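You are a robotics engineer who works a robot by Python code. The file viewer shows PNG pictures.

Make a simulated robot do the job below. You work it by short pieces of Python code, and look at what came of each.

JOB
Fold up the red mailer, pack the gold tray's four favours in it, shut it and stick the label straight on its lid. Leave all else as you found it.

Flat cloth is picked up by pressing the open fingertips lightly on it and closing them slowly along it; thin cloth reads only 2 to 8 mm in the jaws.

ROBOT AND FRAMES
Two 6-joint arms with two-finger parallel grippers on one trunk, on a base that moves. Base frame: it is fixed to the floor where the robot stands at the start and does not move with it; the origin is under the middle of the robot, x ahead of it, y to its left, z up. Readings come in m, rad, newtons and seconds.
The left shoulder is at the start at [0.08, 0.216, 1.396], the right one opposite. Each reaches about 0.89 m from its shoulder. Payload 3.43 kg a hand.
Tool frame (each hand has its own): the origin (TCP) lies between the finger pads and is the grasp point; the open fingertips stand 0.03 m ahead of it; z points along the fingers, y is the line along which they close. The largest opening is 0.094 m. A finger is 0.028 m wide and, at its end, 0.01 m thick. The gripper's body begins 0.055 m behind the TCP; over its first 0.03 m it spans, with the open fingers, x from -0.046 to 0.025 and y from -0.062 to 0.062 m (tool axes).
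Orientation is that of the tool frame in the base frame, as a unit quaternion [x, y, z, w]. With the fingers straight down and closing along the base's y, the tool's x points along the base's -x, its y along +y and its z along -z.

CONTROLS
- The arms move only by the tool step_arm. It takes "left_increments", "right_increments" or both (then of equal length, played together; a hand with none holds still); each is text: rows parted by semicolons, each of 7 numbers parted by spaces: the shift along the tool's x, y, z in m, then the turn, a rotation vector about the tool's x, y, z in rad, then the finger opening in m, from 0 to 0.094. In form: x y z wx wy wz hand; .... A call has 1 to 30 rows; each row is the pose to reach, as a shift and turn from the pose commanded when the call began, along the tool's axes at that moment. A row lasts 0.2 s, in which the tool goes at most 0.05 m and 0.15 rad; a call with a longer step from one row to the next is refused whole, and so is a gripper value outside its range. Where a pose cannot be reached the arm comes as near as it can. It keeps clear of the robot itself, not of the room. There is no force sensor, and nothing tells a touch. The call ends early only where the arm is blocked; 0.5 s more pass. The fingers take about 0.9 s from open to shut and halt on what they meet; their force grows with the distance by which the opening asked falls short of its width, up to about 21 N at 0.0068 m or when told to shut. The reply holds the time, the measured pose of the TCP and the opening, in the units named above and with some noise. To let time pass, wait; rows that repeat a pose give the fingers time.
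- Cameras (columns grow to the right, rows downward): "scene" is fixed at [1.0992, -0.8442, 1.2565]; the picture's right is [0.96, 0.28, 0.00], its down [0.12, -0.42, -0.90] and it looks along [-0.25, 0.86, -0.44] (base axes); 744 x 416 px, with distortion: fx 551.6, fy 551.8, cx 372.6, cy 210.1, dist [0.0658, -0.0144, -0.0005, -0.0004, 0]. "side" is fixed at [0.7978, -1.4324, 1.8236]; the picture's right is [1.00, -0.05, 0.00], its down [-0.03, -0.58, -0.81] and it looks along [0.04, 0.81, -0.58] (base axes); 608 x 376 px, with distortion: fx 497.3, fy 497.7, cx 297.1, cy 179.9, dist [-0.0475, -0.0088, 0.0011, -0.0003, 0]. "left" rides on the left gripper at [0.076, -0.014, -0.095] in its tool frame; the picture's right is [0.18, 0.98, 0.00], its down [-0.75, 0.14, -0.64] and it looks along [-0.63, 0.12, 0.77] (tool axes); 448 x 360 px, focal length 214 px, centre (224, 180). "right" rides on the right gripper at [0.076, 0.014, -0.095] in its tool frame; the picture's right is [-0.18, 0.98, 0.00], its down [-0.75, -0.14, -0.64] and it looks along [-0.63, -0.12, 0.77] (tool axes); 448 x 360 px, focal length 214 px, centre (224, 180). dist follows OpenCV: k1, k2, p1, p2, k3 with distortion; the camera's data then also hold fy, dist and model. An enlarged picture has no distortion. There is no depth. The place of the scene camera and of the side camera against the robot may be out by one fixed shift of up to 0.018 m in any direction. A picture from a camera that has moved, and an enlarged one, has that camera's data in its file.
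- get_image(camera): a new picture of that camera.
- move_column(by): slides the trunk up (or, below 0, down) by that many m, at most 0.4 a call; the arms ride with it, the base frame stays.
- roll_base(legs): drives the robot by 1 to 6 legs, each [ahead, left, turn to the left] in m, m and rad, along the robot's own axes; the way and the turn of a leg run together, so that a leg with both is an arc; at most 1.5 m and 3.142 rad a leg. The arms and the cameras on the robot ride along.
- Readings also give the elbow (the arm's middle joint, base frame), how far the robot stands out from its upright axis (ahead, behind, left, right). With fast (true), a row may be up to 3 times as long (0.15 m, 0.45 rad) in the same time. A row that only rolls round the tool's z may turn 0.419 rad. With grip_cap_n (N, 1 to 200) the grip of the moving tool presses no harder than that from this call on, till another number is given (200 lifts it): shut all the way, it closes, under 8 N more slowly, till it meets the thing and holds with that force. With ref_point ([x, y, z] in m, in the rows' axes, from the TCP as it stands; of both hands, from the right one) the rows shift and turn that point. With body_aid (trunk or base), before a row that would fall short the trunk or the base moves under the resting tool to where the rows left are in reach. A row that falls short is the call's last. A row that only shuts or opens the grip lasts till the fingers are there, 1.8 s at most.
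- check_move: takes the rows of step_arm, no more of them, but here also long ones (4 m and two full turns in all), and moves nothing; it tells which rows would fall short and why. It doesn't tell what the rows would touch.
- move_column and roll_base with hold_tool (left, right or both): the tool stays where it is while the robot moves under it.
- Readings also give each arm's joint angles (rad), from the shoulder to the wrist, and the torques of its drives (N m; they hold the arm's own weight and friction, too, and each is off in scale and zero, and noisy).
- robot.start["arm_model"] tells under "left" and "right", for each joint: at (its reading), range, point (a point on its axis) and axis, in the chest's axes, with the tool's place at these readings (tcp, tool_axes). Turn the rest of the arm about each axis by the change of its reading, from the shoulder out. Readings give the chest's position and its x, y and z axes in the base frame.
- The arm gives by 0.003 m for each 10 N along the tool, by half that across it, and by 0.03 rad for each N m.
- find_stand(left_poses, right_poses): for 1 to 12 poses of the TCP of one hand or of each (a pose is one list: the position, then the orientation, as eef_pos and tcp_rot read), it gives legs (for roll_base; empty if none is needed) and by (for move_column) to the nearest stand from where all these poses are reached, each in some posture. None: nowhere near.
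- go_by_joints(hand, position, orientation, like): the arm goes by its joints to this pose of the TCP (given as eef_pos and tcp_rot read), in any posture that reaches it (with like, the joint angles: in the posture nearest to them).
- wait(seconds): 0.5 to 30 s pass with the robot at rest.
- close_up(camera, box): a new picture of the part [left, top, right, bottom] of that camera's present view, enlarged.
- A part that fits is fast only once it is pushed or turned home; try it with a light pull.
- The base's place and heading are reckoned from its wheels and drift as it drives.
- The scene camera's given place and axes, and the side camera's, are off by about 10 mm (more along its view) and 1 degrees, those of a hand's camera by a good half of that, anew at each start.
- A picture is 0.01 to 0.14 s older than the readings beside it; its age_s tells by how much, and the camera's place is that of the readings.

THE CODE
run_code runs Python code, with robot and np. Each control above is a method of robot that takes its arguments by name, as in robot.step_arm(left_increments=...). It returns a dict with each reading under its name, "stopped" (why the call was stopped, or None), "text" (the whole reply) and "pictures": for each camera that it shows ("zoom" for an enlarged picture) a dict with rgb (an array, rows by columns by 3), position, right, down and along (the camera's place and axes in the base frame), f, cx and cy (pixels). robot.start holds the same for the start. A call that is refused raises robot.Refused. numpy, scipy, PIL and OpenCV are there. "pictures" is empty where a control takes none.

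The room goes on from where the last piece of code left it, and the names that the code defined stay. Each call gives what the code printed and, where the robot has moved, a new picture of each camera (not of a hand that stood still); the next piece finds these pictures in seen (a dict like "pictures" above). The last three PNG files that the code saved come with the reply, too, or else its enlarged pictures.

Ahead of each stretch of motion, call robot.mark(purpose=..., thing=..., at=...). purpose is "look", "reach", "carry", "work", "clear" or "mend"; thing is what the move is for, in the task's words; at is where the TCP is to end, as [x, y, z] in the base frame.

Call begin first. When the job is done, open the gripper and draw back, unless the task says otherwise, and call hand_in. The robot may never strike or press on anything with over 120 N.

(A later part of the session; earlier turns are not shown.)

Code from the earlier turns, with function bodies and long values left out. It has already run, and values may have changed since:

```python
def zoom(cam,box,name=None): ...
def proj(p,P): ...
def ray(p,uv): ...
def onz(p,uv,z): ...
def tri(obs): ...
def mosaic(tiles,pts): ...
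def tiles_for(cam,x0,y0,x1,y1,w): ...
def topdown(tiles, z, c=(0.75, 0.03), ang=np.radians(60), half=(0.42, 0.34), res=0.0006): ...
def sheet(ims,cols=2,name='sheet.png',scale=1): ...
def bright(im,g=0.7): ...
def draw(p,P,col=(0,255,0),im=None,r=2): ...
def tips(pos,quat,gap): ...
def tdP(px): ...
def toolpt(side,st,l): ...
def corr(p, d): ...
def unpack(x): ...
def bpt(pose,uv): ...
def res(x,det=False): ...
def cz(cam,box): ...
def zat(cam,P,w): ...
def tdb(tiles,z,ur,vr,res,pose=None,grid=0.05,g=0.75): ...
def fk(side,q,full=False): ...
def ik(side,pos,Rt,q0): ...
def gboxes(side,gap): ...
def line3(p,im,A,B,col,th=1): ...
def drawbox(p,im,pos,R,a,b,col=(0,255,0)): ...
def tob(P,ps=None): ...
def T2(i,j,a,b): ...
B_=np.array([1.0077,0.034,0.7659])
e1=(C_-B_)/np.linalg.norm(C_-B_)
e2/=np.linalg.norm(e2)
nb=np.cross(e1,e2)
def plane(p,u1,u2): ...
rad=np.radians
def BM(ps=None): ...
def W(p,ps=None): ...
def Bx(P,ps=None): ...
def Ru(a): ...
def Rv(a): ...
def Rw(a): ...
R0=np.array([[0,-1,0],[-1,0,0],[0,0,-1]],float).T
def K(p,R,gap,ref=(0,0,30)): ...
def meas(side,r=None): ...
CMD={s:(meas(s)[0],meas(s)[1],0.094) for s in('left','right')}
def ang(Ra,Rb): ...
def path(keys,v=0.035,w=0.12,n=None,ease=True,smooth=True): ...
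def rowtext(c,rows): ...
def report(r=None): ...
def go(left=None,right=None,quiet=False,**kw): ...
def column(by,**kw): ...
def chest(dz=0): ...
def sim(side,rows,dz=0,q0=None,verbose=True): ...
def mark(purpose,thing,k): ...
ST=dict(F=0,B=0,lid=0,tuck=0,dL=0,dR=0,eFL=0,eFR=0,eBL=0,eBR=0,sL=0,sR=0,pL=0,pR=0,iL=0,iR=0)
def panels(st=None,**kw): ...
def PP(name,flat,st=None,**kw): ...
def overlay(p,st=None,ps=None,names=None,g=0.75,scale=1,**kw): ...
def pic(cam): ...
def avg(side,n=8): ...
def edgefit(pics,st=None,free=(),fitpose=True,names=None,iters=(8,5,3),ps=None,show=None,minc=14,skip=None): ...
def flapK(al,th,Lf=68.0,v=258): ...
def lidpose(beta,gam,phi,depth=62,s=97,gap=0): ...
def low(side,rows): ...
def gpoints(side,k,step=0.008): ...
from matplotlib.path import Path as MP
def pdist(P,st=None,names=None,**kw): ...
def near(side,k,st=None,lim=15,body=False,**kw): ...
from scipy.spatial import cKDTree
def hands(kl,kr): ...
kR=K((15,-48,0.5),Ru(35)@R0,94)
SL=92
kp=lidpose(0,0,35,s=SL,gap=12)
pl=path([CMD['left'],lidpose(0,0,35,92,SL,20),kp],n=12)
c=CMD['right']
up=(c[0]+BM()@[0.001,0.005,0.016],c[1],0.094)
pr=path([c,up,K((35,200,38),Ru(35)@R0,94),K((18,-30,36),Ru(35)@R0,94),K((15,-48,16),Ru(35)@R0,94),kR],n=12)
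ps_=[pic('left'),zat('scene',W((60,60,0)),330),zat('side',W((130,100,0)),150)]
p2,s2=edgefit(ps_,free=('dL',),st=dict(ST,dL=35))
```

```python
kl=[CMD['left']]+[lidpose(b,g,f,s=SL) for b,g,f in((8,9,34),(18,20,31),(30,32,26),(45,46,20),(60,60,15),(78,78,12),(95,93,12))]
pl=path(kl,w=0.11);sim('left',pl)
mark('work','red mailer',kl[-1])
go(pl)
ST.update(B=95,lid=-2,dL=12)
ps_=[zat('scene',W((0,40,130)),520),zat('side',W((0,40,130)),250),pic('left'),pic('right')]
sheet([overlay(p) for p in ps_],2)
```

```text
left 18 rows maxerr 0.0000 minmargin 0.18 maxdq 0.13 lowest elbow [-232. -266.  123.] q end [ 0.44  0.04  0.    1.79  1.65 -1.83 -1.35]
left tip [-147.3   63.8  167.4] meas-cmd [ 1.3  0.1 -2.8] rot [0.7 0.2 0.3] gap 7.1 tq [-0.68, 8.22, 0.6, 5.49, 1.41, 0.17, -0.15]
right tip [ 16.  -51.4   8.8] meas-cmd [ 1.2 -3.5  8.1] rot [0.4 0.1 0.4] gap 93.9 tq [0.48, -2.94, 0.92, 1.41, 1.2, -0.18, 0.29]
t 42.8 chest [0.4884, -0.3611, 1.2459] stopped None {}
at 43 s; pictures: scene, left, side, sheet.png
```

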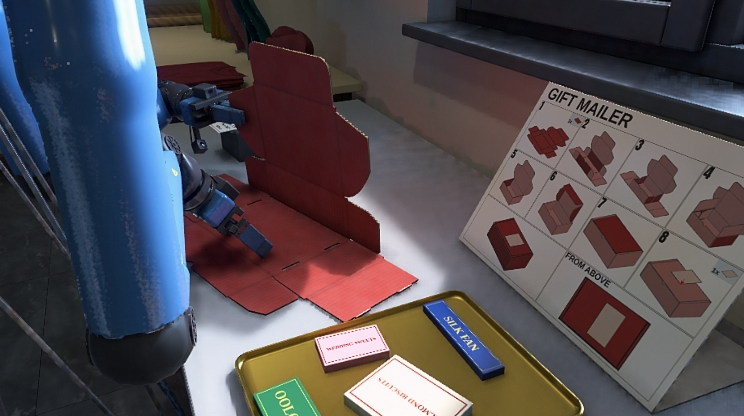

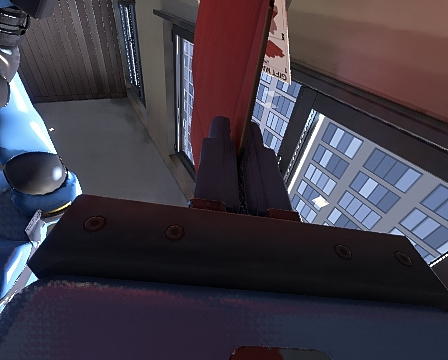

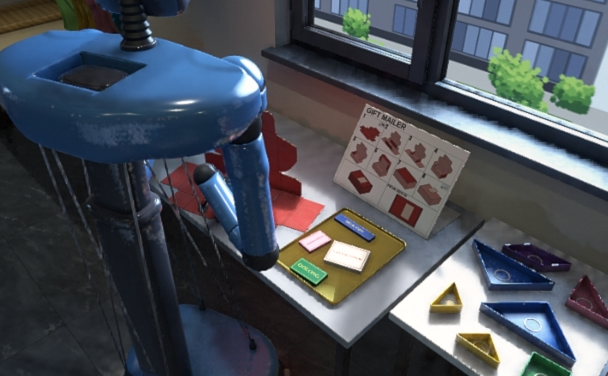

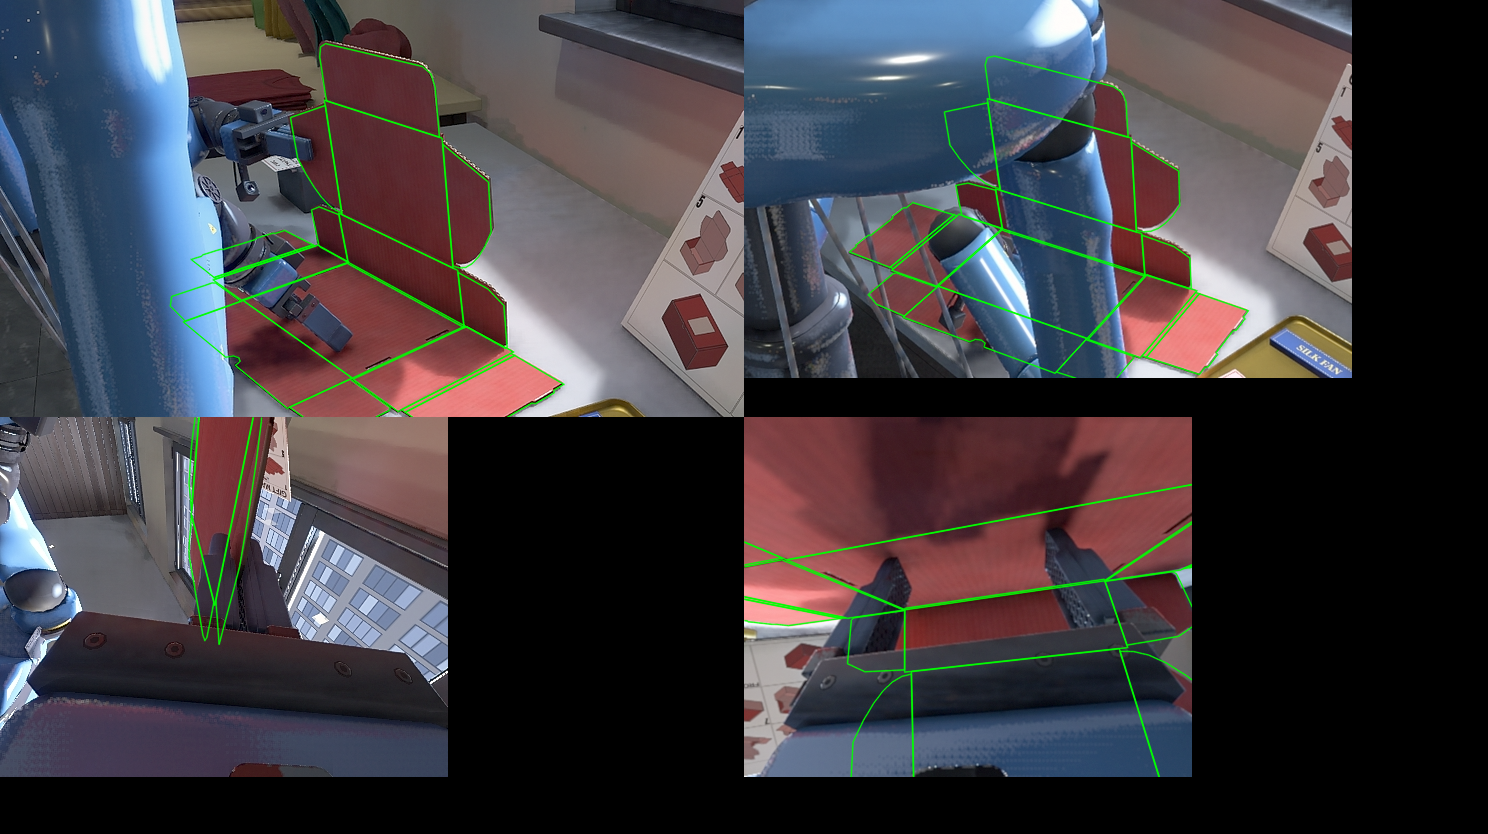

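```python
kl=[CMD['left']]+[lidpose(b,g,f,s=SL) for b,g,f in((104,97,12),(112,100,13),(120,103,14))]
pl=path(kl,w=0.08,v=0.02);sim('left',pl)
mark('work','red mailer',kl[-1])
go(pl)
ST.update(B=120,lid=-17,dL=14)
ps_=[zat('scene',W((0,40,130)),520),zat('scene',W((150,40,60)),200),pic('right')]
p2,s2=edgefit(ps_,free=('B','lid','dR','tuck','eBR'))
sheet([overlay(p,s2,p2) for p in ps_],2)
```

```text
left 4 rows maxerr 0.0000 minmargin 0.13 maxdq 0.06 lowest elbow [-208. -312.  119.] q end [ 0.52 -0.11  0.    1.87  1.69 -1.87 -1.57]
left tip [-147.8   15.6  156.8] meas-cmd [0.5 1.8 0.5] rot [ 0.8 -0.1  0.4] gap 8.5 tq [-1.65, 5.2, 0.2, 5.33, 1.12, -0.76, 0.11]
right tip [ 14.7 -50.    8.7] meas-cmd [-0.1 -2.1  8.1] rot [0.2 0.  0.6] gap 93.9 tq [0.56, -2.49, 0.88, 1.24, 0.93, -0.32, 0.47]
t 44.1 chest [0.4882, -0.3608, 1.2459] stopped None {}
n [241, 63, 50] med 0.49 shift [-3.4  0.1  0. ] yaw 0.51 {'B': np.float64(111.8), 'lid': np.float64(-5.4), 'dR': np.float64(1.2), 'tuck': np.float64(0.5), 'eBR': np.float64(-0.2)}
at 44 s; pictures: scene, left, side, sheet.png
```

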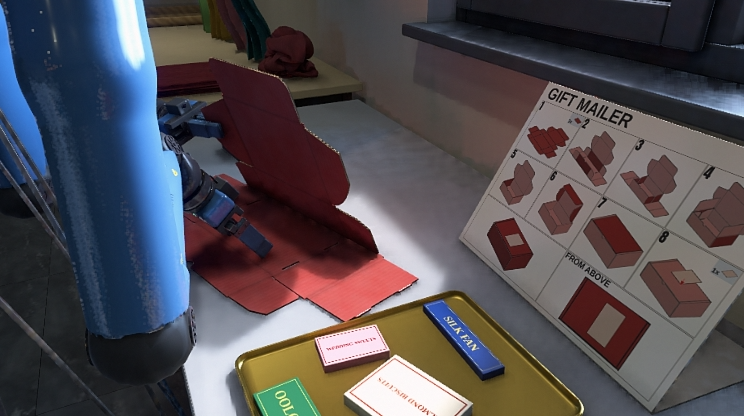

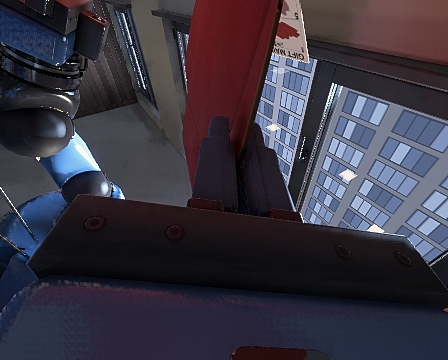

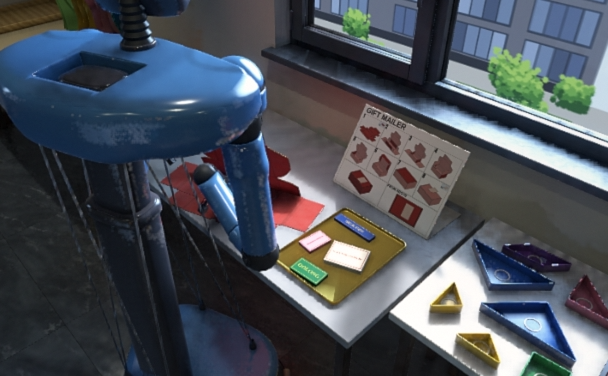

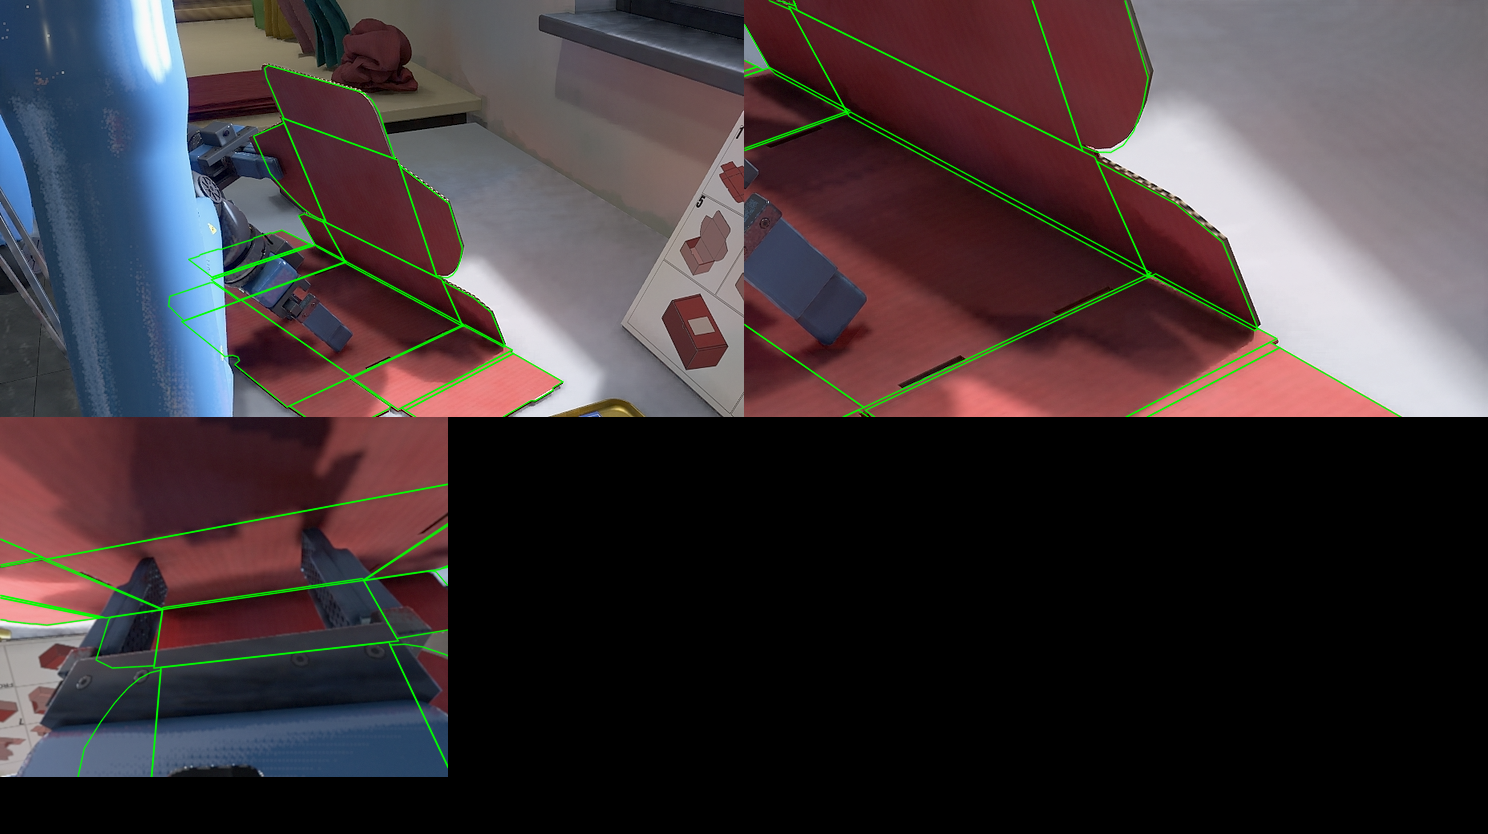

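```python
for b in(122,127,132):
    k=lidpose(b,b-3,16,s=SL);o=sim('left',[k],verbose=False)[0]
    print(b,'err %.4f'%o['e'],o['q'].round(2),'low',low('left',[k]),o['wrist'].round(),o['elbow'].round(),near('right',meas('right'),lim=60,B=b,lid=-3,dL=16),hands(k,kR))
kl=[CMD['left']]+[lidpose(b,b-3,f,s=SL) for b,f in((115,15),(121,16))]
pl=path(kl,w=0.08,v=0.02)
go(pl)
ST.update(B=121,lid=-3,dL=16)
ps_=[zat('scene',W((0,40,130)),520),zat('scene',W((150,40,60)),200),pic('right')]
p2,s2=edgefit(ps_,free=('B','lid'))
sheet([overlay(p,s2,p2) for p in ps_[:2]],2)
```

```text
122 err 0.0000 [ 0.56 -0.18  0.    1.84  1.74 -1.91 -1.92] low 13.6 [-374.  -70.  112.] [-193. -333.  120.] {'base': 1, 'F': 17, 'eFR': 56, 'sR': 56} 129
127 err 0.0000 [ 0.58 -0.2   0.    1.81  1.75 -1.94 -2.04] low 3.8 [-374.  -79.   98.] [-189. -339.  121.] {'base': 1, 'F': 17, 'lid': 54, 'tuck': 57, 'eFR': 56, 'sR': 56} 120
132 err 0.0000 [ 0.6  -0.21  0.    1.78  1.76 -1.98 -2.16] low -6.0 [-374.  -87.   84.] [-186. -342.  121.] {'base': 1, 'F': 17, 'lid': 35, 'tuck': 34, 'eFR': 56, 'sR': 56} 112
left tip [-148.5  -11.1  146.5] meas-cmd [-0.5 -1.   2. ] rot [0.4 0.2 0.5] gap 7.2 tq [-1.81, 2.89, 0.18, 5.2, 1.32, -0.71, -0.09]
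right tip [ 14.7 -49.9   9. ] meas-cmd [-0.1 -2.1  8.3] rot [0.4 0.  0.6] gap 93.9 tq [0.48, -3.0, 0.98, 1.3, 1.05, -0.38, 0.49]
t 45.3 chest [0.488, -0.3611, 1.2459] stopped None {}
n [195, 63, 29] med 0.45 shift [-5.5 -1.   0. ] yaw -0.20 {'B': np.float64(114.5), 'lid': np.float64(4.9)}
at 45 s; pictures: scene, left, side, sheet.png
```

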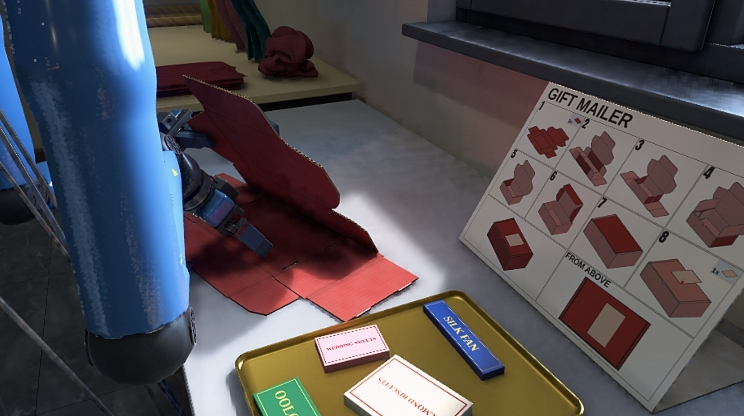

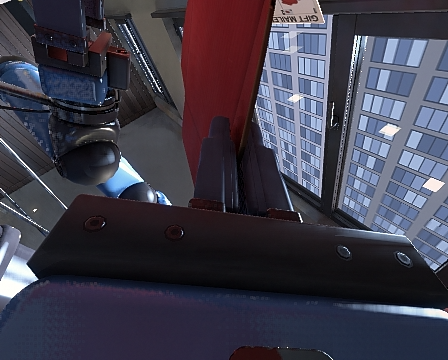

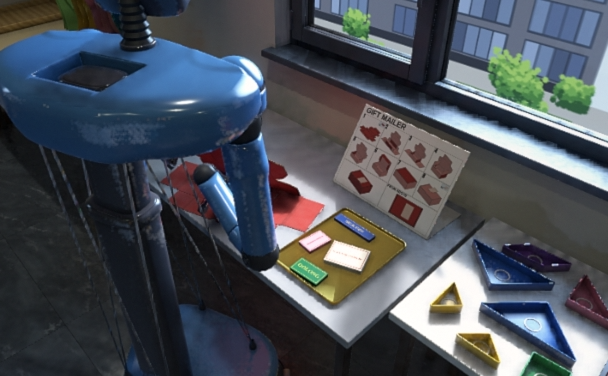

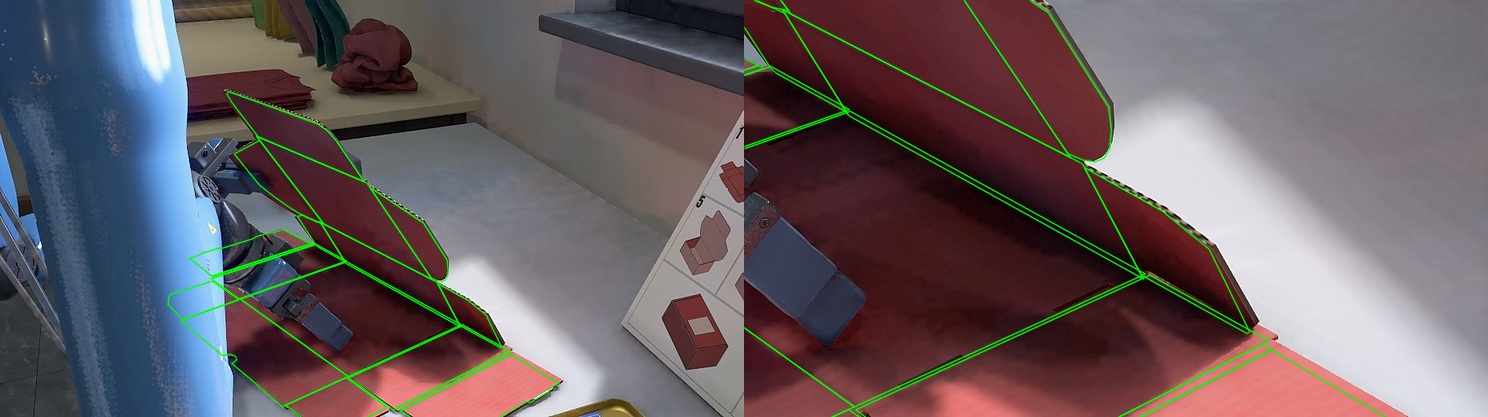

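```python
q=[zat('scene',W((200,20,20)),230),zat('scene',W((180,80,10)),110)]
sheet([bright(q[0]['rgb']),overlay(q[0]),bright(q[1]['rgb'],0.6),overlay(q[1],g=0.6)],2)
```

```text
at 45 s; pictures: sheet.png
```

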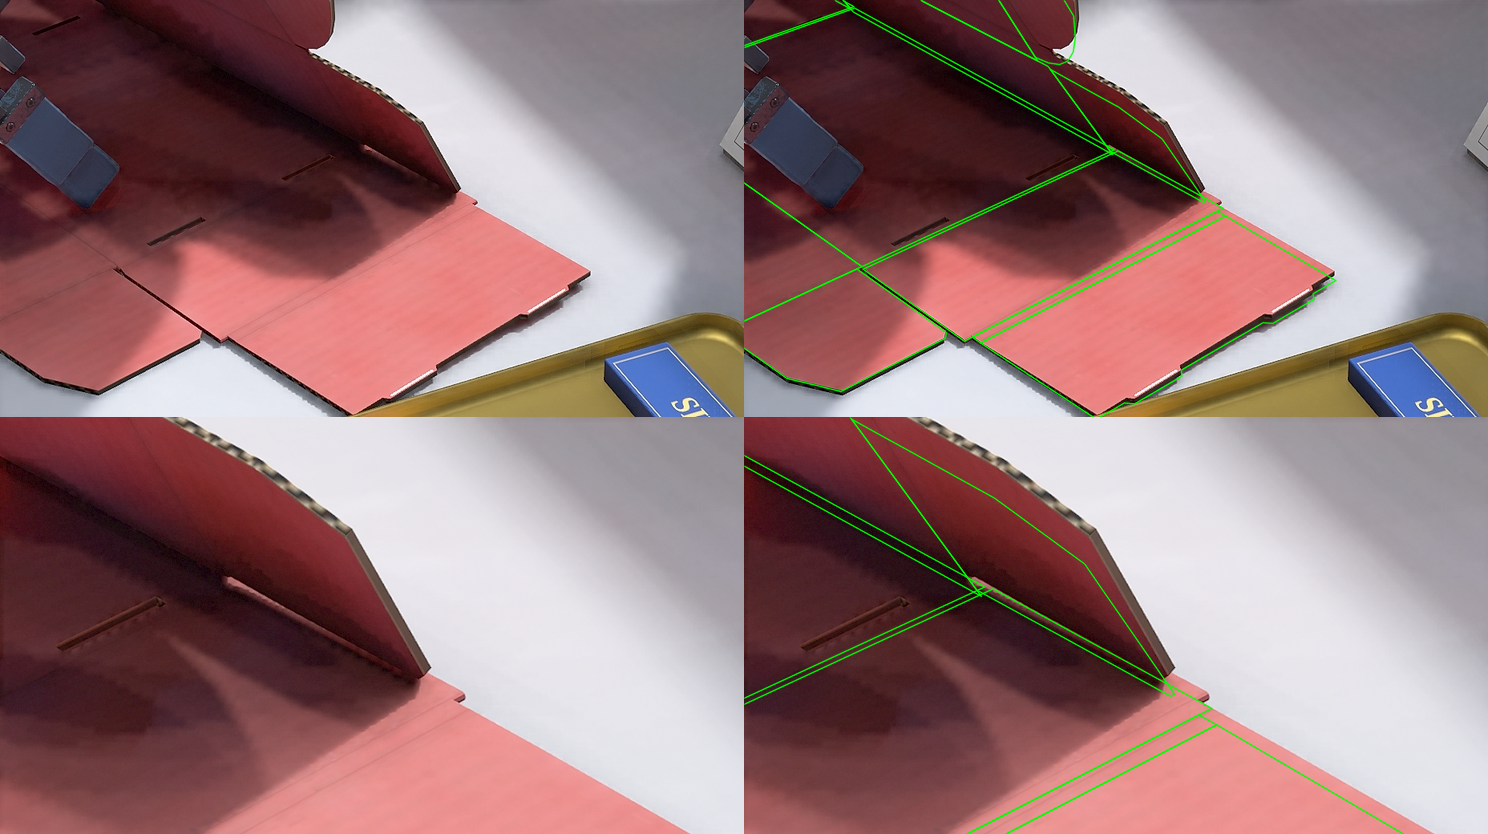

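```python
# obstacles in the base frame
DC=np.array([[0.5238,0.34],[0.4313,0.4207]]);dx_=(DC[1]-DC[0])/np.linalg.norm(DC[1]-DC[0]);dy_=np.array([-dx_[1],dx_[0]])
def obst(side,k):
    P=W(gpoints(side,k)[0]);q=P[:,:2]-DC[0];a=q@dx_;b=q@dy_
    dd=np.sqrt(np.maximum(0,np.maximum(-a,a-0.125))**2+np.maximum(0,np.maximum(-b,b-0.138))**2+np.maximum(0,P[:,2]-0.837)**2).min()
    q=P-B_;bd=np.sqrt(np.maximum(0,np.maximum(-q@e1,q@e1-0.425))**2+np.maximum(0,np.maximum(-q@e2,q@e2-0.31))**2+(q@nb)**2).min()
    return round(dd*1000),round(bd*1000)
print(dy_, (np.array([0.3585,0.2984])-DC[0])@dy_)
kl=[CMD['left']]+[lidpose(b,g,f,s=SL) for b,g,f in((110,110,14),(98,97,7),(86,85,1))]
pl=path(kl,w=0.11)
k2=lidpose(86,85,1,s=SL,gap=80);k3=lidpose(84,84,8,110,s=SL+10,gap=80)
sim('left',pl+[k2,k3]);print([obst('left',k) for k in pl+[k2,k3]])
mark('work','red mailer',kl[-1])
go(pl)
mark('clear','red mailer',k3)
go([k2]+path([k2,k3],n=4))
ST.update(B=80,lid=0,dL=25)
ps_=[zat('scene',W((0,40,130)),520),zat('scene',W((150,40,60)),230),pic('right')]
sheet([overlay(p) for p in ps_[:2]],2)
```

```text
[-0.6574 -0.7535] 0.14001660649049205
left 9 rows maxerr 0.0000 minmargin 0.05 maxdq 0.13 lowest elbow [-212. -307.  119.] q end [ 0.5   0.21  0.    1.62  1.67 -1.96 -1.19]
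[(98, 478), (88, 473), (76, 468), (63, 464), (52, 458), (43, 454), (38, 450), (38, 441), (38, 495)]
left tip [-148.5   94.3  170.1] meas-cmd [ 0.7 -1.1 -0.4] rot [-0.  -0.1  0.4] gap 7.1 tq [-2.4, 11.26, 0.54, 5.28, 1.34, 0.23, -0.24]
right tip [ 14.2 -49.8   8.2] meas-cmd [-0.8 -2.   7.5] rot [ 0.5  0.1 -0. ] gap 93.9 tq [-0.04, -2.23, 0.8, 0.88, 1.67, -0.21, 0.17]
t 47.1 chest [0.4892, -0.361, 1.2446] stopped None {}
left tip [-196.1   91.   178.4] meas-cmd [ 0.3  0.8 -2.7] rot [0.  0.2 0.1] gap 79.4 tq [-1.43, 11.41, 0.37, 4.84, 1.0, 0.5, -0.3]
right tip [ 14.2 -49.6   8.1] meas-cmd [-0.7 -1.9  7.4] rot [0.6 0.1 0. ] gap 93.9 tq [-0.44, -2.79, 0.83, 1.38, 1.64, -0.62, 0.17]
t 50.0 chest [0.4883, -0.3624, 1.2443] stopped None {}
at 50 s; pictures: scene, left, side, sheet.png
```

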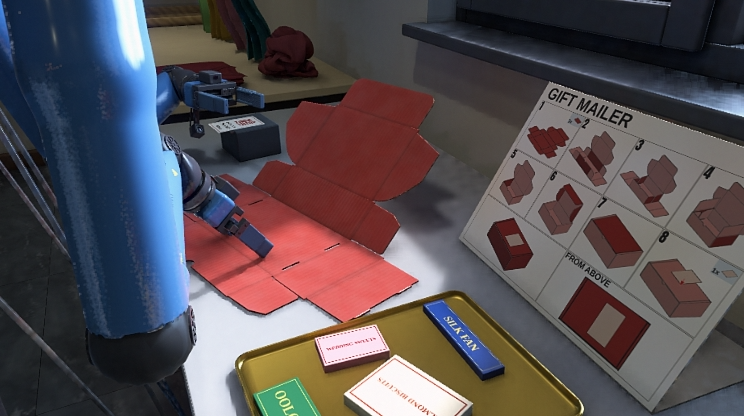

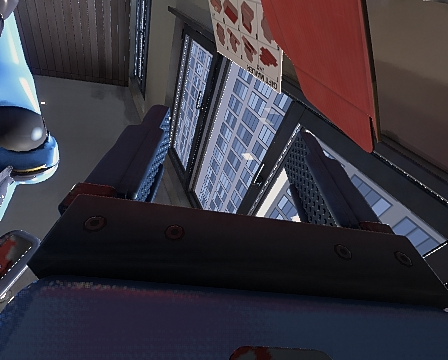

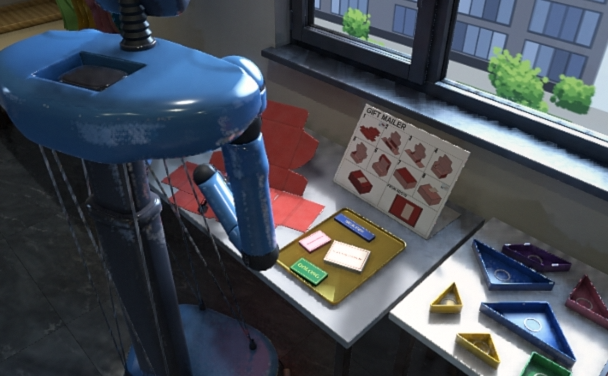

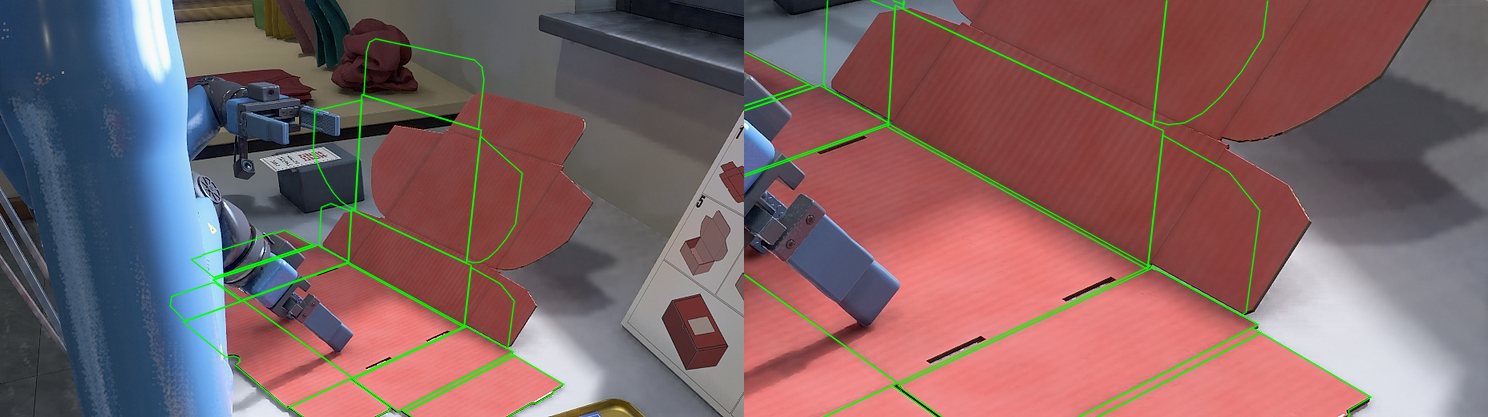

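```python
ST.update(B=52,lid=-5,dL=25)
ps_=[zat('scene',W((0,100,100)),420),zat('scene',W((150,40,60)),230),zat('side',W((130,100,50)),170)]
p2,s2=edgefit(ps_,free=('B','lid','dL','tuck','dR','F'),iters=(20,12,8,5,3))
sheet([overlay(p,s2,p2) for p in ps_],2)
```

```text
n [278, 187, 188] med 0.46 shift [-0.2  0.8  0. ] yaw -0.25 {'B': np.float64(41.8), 'lid': np.float64(0.2), 'dL': np.float64(26.9), 'tuck': np.float64(45.5), 'dR': np.float64(-1.0), 'F': np.float64(-0.6)}
at 50 s; pictures: sheet.png
```

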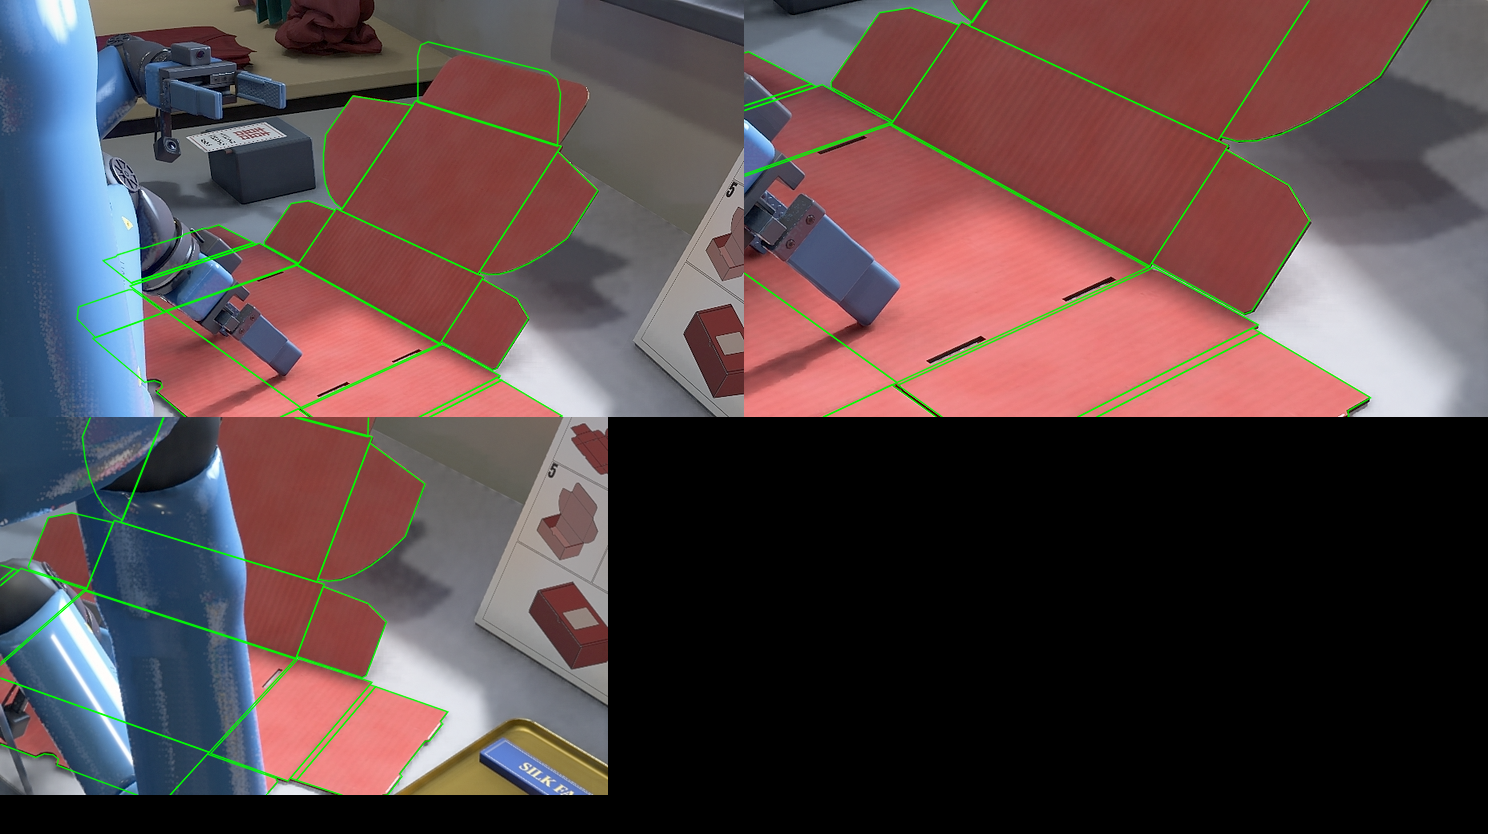

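```python
pose=p2.copy();ST.update(B=41.8,lid=0,dL=27,tuck=0)
RF=Rw(-90)@R0   # closing axis along v, camera to the left
def frontK(al,th,Lf=77.0,u=-55):
    return K((u,-82.6-Lf*np.cos(rad(al)),-2.6+Lf*np.sin(rad(al))),Ru(th)@RF,94,(0,-47,30))
RH=Rv(32)@R0
kR=K((-25,35,-5),RH,0,(0,10,30))
arc=[frontK(a_,2.3-max(0,a_-50)*0.18) for a_ in(0,8,20,34,48,62,76,88,98,106,112)]
for dz in(0.12,0.15,0.18):
    o=sim('left',arc,dz,q0=[-0.6,0,0,1.7,0,-1.8,-1]);sim('right',[kR],dz);sim('left',[CMD['left']],dz)
print([hands(k,kR) for k in arc],near('right',kR,lim=30,F=112),o[0]['q'])
```

```text
left 11 rows maxerr 0.0000 minmargin 0.02 maxdq 0.31 lowest elbow [-209. -317.  238.] q end [-0.46  0.06  0.    1.79  0.07 -1.99 -1.13]
right 1 rows maxerr 0.0000 minmargin 0.65 maxdq 1.08 lowest elbow [ 213. -263.  239.] q end [-0.3  -0.01  0.    1.54  0.54 -1.36  0.27]
left 1 rows maxerr 0.0000 minmargin 0.04 maxdq 0.41 lowest elbow [-268. -211.  258.] q end [ 0.5   0.23  0.    1.22  1.51 -1.97 -1.6 ]
left 11 rows maxerr 0.0000 minmargin 0.11 maxdq 0.30 lowest elbow [-211. -321.  268.] q end [-0.46  0.05  0.    1.7   0.07 -1.9  -1.14]
right 1 rows maxerr 0.0000 minmargin 0.73 maxdq 1.09 lowest elbow [ 211. -257.  270.] q end [-0.3   0.01  0.    1.42  0.55 -1.27  0.22]
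left 1 rows maxerr 0.0000 minmargin 0.05 maxdq 0.53 lowest elbow [-273. -203.  291.] q end [ 0.5   0.26  0.    1.09  1.46 -1.96 -1.72]
left 11 rows maxerr 0.0000 minmargin 0.20 maxdq 0.36 lowest elbow [-212. -323.  298.] q end [-0.46  0.05  0.    1.61  0.06 -1.8  -1.14]
right 1 rows maxerr 0.0000 minmargin 0.82 maxdq 1.11 lowest elbow [ 208. -247.  301.] q end [-0.3   0.04  0.    1.29  0.57 -1.19  0.16]
left 1 rows maxerr 0.0000 minmargin 0.07 maxdq 0.70 lowest elbow [-281. -190.  327.] q end [ 0.5   0.3   0.    0.92  1.41 -1.94 -1.85]
[35, 34, 37, 42, 48, 35, 28, 27, 27, 27, 27] {'base': 0, 'F': 11} [-0.7145 -0.2896  0.      1.7554 -0.0243 -1.4354 -0.8965]
at 50 s; pictures: none, as the robot has not moved
```

```python
kR=K((-22,45,-5.5),RH,0,(0,10,30))
kL=K((-55,-168,-2.6),Ru(2.3)@RF,94,(0,-47,30))
mark('reach','red mailer',kL)
column(0.15,hold_tool='both');report()
c=CMD['right']
pr=path([c,(c[0]+[0,0,0.025],c[1],0.06),K((20,20,45),Ru(10)@Rv(20)@R0,0),K((-20,45,18),RH,0,(0,10,30)),kR],n=15)
pr=[(p,R,0.0 if i>1 else 0.094) for i,(p,R,g) in enumerate(pr)]
pl=path([CMD['left'],K((-150,-20,130),Rv(-50)@RF,94),K((-65,-118,45),Rv(-8)@RF,94),K((-55,-168,12),Ru(2.3)@RF,94,(0,-47,30)),kL],n=17)
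sim('left',pl);sim('right',pr)
prx=pr+[pr[-1]]*2
print([hands(a,b) for a,b in zip(pl,prx)],[low('right',[(p,R,0.094)]) for p,R,g in pr],[near('left',k) for k in pl[:-3:2]])
print(robot.check_move(left_increments=rowtext(CMD['left'],pl),right_increments=rowtext(CMD['right'],prx))['text'])
```

```text
left tip [-195.9   89.   177.8] meas-cmd [ 0.7  0.5 -3.2] rot [0.1 0.3 0. ] gap 79.4 tq [-0.84, 11.4, 0.35, 4.43, 1.1, -0.22, -0.18]
right tip [ 14.6 -50.2   8.1] meas-cmd [-0.8 -1.8  7.4] rot [ 0.6 -0.   0.1] gap 93.9 tq [-0.44, -2.32, 0.86, 1.47, 1.83, 0.26, 0.02]
t 52.9 chest [0.4908, -0.3634, 1.3966] stopped None {}
left 17 rows maxerr 0.0000 minmargin 0.01 maxdq 0.17 lowest elbow [-200. -324.  270.] q end [-0.73 -0.33  0.    1.87 -0.02 -1.51 -0.88]
right 15 rows maxerr 0.0000 minmargin 0.63 maxdq 0.16 lowest elbow [ 230. -303.  270.] q end [-0.29  0.04  0.    1.38  0.55 -1.27  0.2 ]
[196, 181, 171, 157, 144, 139, 139, 137, 126, 112, 100, 94, 92, 77, 66, 52, 49] [np.float64(2.8), np.float64(13.7), np.float64(18.7), np.float64(21.0), np.float64(23.0), np.float64(24.4), np.float64(25.1), np.float64(25.0), np.float64(24.2), np.float64(21.5), np.float64(12.7), np.float64(0.3), np.float64(-12.7), np.float64(-25.8), np.float64(-41.0)] [{}, {}, {}, {}, {}, {}, {}]
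every row is in reach
at 53 s; pictures: scene, side
```

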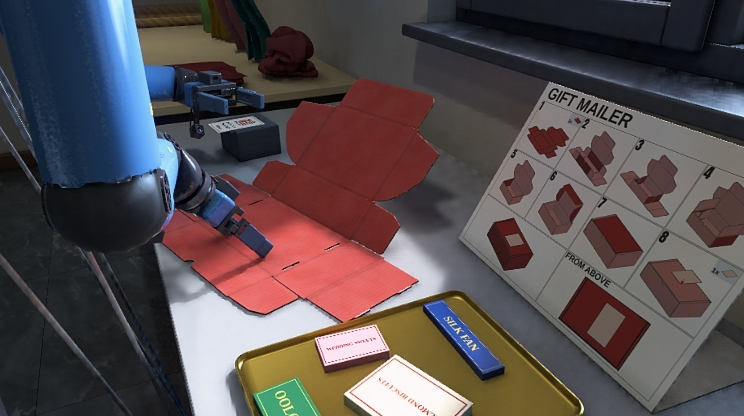

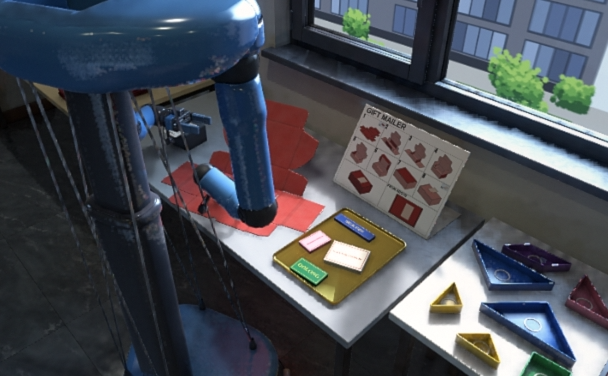

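```python
kR=K((-8,45,-5.5),RH,0,(0,-10,30))
pr=path([c,(c[0]+[0,0,0.025],c[1],0.06),K((20,20,45),Ru(10)@Rv(20)@R0,0),K((-7,45,16),RH,0,(0,-10,30)),kR],n=15)
pr=[(p,R,0.0 if i>0 else 0.094) for i,(p,R,g) in enumerate(pr)]
print([low('right',[k]) for k in pr],[hands(k,kR) for k in arc])
go(pl,pr,grip_cap_n=200)
ps_=[zat('scene',W((60,0,30)),420),pic('left'),zat('left',W((-55,-163,0)),110)]
p2,s2=edgefit(ps_[:2],free=('B',))
sheet([overlay(ps_[0],s2,p2),overlay(ps_[1],s2,p2),bright(ps_[2]['rgb']),pic('right')['rgb']],2)
```

```text
[np.float64(2.8), np.float64(13.6), np.float64(19.5), np.float64(23.9), np.float64(28.0), np.float64(31.7), np.float64(34.8), np.float64(37.2), np.float64(38.7), np.float64(39.0), np.float64(35.2), np.float64(28.3), np.float64(20.2), np.float64(9.8), np.float64(-5.5)] [43, 42, 40, 41, 43, 43, 30, 27, 27, 25, 23]
left tip [ -54.8 -120.6   -1.2] meas-cmd [ 0.2  0.6 -0.5] rot [-0.3  0.1 -0.2] gap 93.3 tq [-1.48, 0.85, 0.35, 2.18, 0.43, 0.81, -0.17]
right tip [-15.9  43.8   4.1] meas-cmd [ 0.8 -1.1  4.2] rot [-0.3  0.4 -0.2] gap 0.0 tq [0.34, 9.07, 1.01, 4.02, -0.31, 0.63, 0.04]
t 56.5 chest [0.4896, -0.3617, 1.3961] stopped None {}
n [336, 16] med 0.48 shift [ 0.9 -0.1  0. ] yaw -0.25 {'B': np.float64(41.9)}
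at 57 s; pictures: scene, right, left, side, sheet.png
```

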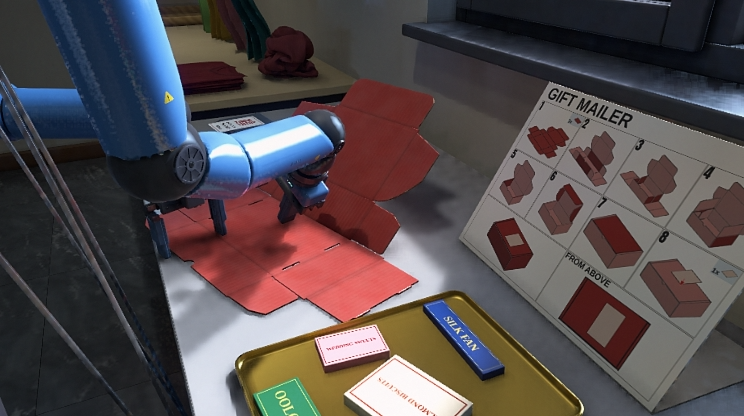

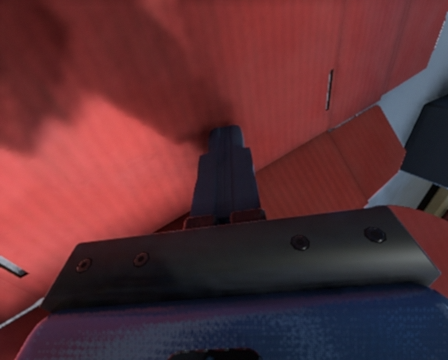

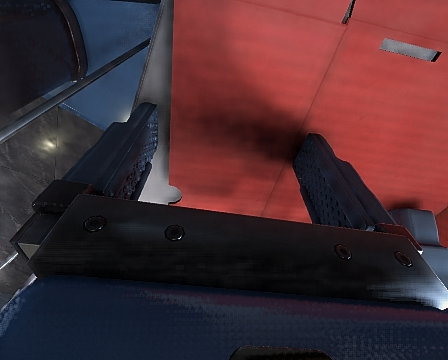

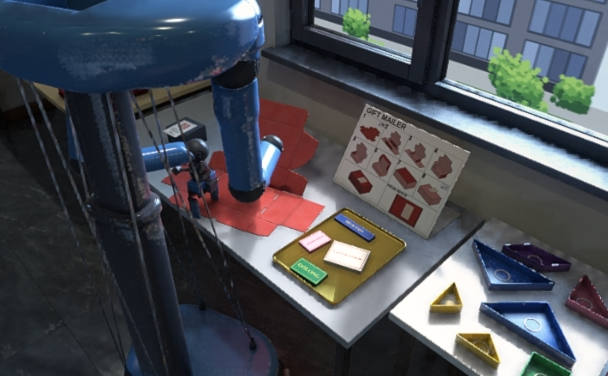

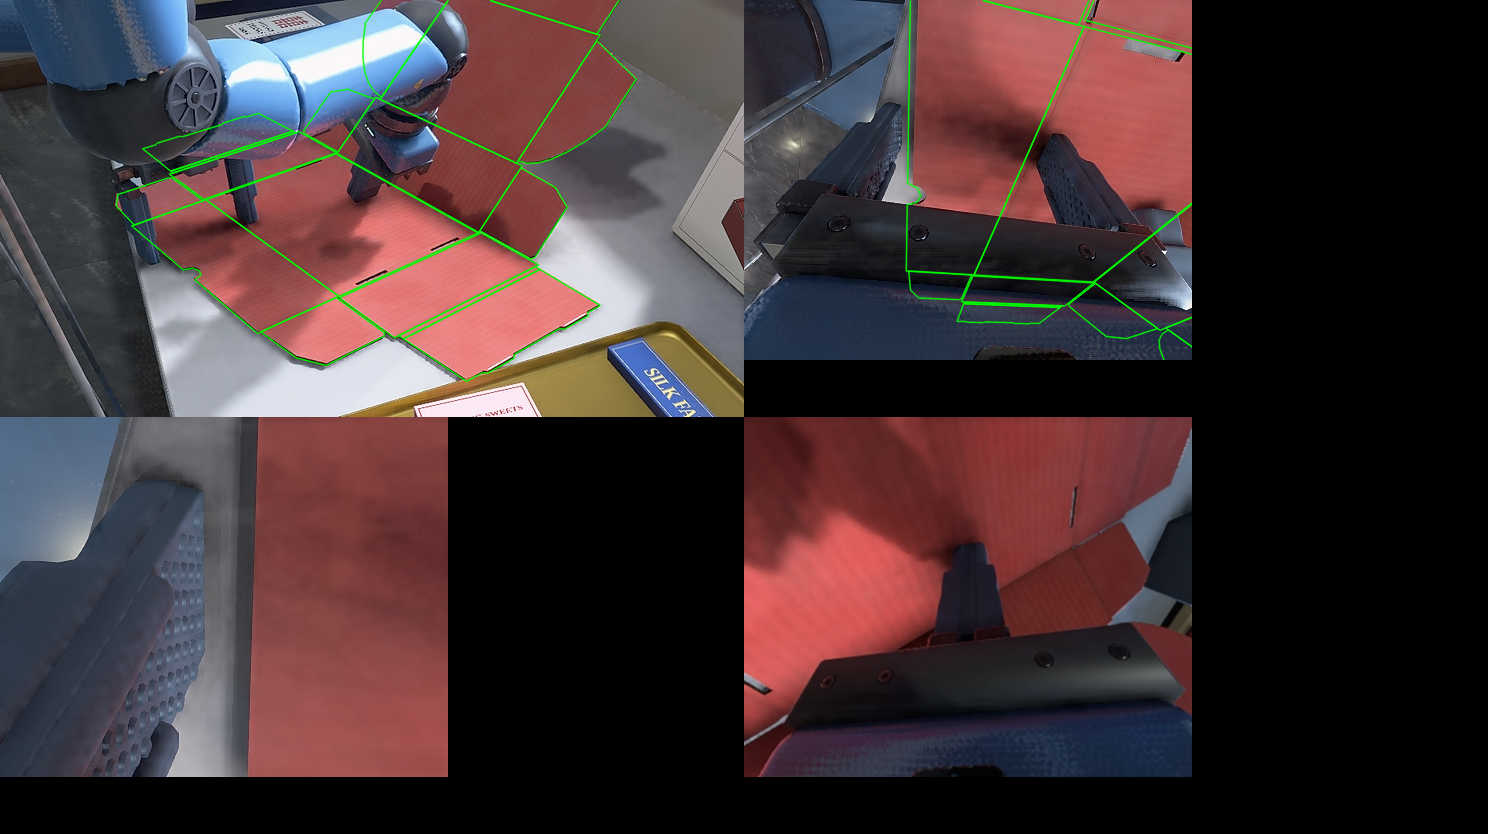

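```python
pose=p2.copy()
kR=K((-8.9,45,-9),RH,0,(0,-10,30));kR=(CMD['right'][0]+[0,0,-0.0035],CMD['right'][1],0.0)
def frontK(al,th,Lf=77.0,u=-58):
    return K((u,-82.6-Lf*np.cos(rad(al)),-3.0+(Lf+0.012*al)*np.sin(rad(al))),Ru(th)@RF,94,(0,-47,30))
arc=[frontK(a_,2.6-max(0,a_-50)*0.2) for a_ in(0,0,8,20,34,48,62,75,86,95,102,107)]
print(robot.check_move(left_increments=rowtext(CMD['left'],arc),right_increments=rowtext(CMD['right'],[kR]*len(arc)))['text'])
mark('work','red mailer',arc[-1])
go(arc,[kR])
ST['F']=105
ps_=[zat('scene',W((60,0,30)),420),pic('left'),zat('left',W((-55,-58,78)),160)]
p2,s2=edgefit(ps_[:2],free=('F',),iters=(14,8,5,3))
sheet([overlay(ps_[0],s2,p2),overlay(ps_[1],s2,p2),bright(ps_[2]['rgb']),pic('right')['rgb']],2)
```

```text
every row is in reach
left tip [-58.2 -13.5  59.5] meas-cmd [-0.1 -0.  -5.1] rot [0.2 0.1 0.1] gap 93.8 tq [-2.1, 7.86, 0.31, 4.98, 0.03, 0.04, -0.19]
right tip [-16.   44.2   3.2] meas-cmd [ 1.8 -0.8  6.8] rot [-0.1  0.6 -0.3] gap 0.0 tq [-0.01, 5.95, 1.03, 2.32, -1.15, 0.49, 0.01]
t 59.4 chest [0.4893, -0.3624, 1.3961] stopped None {}
n [260, 25] med 0.74 shift [ 0.6 -0.8  0. ] yaw 0.14 {'F': np.float64(105.9)}
at 59 s; pictures: scene, left, side, sheet.png
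```

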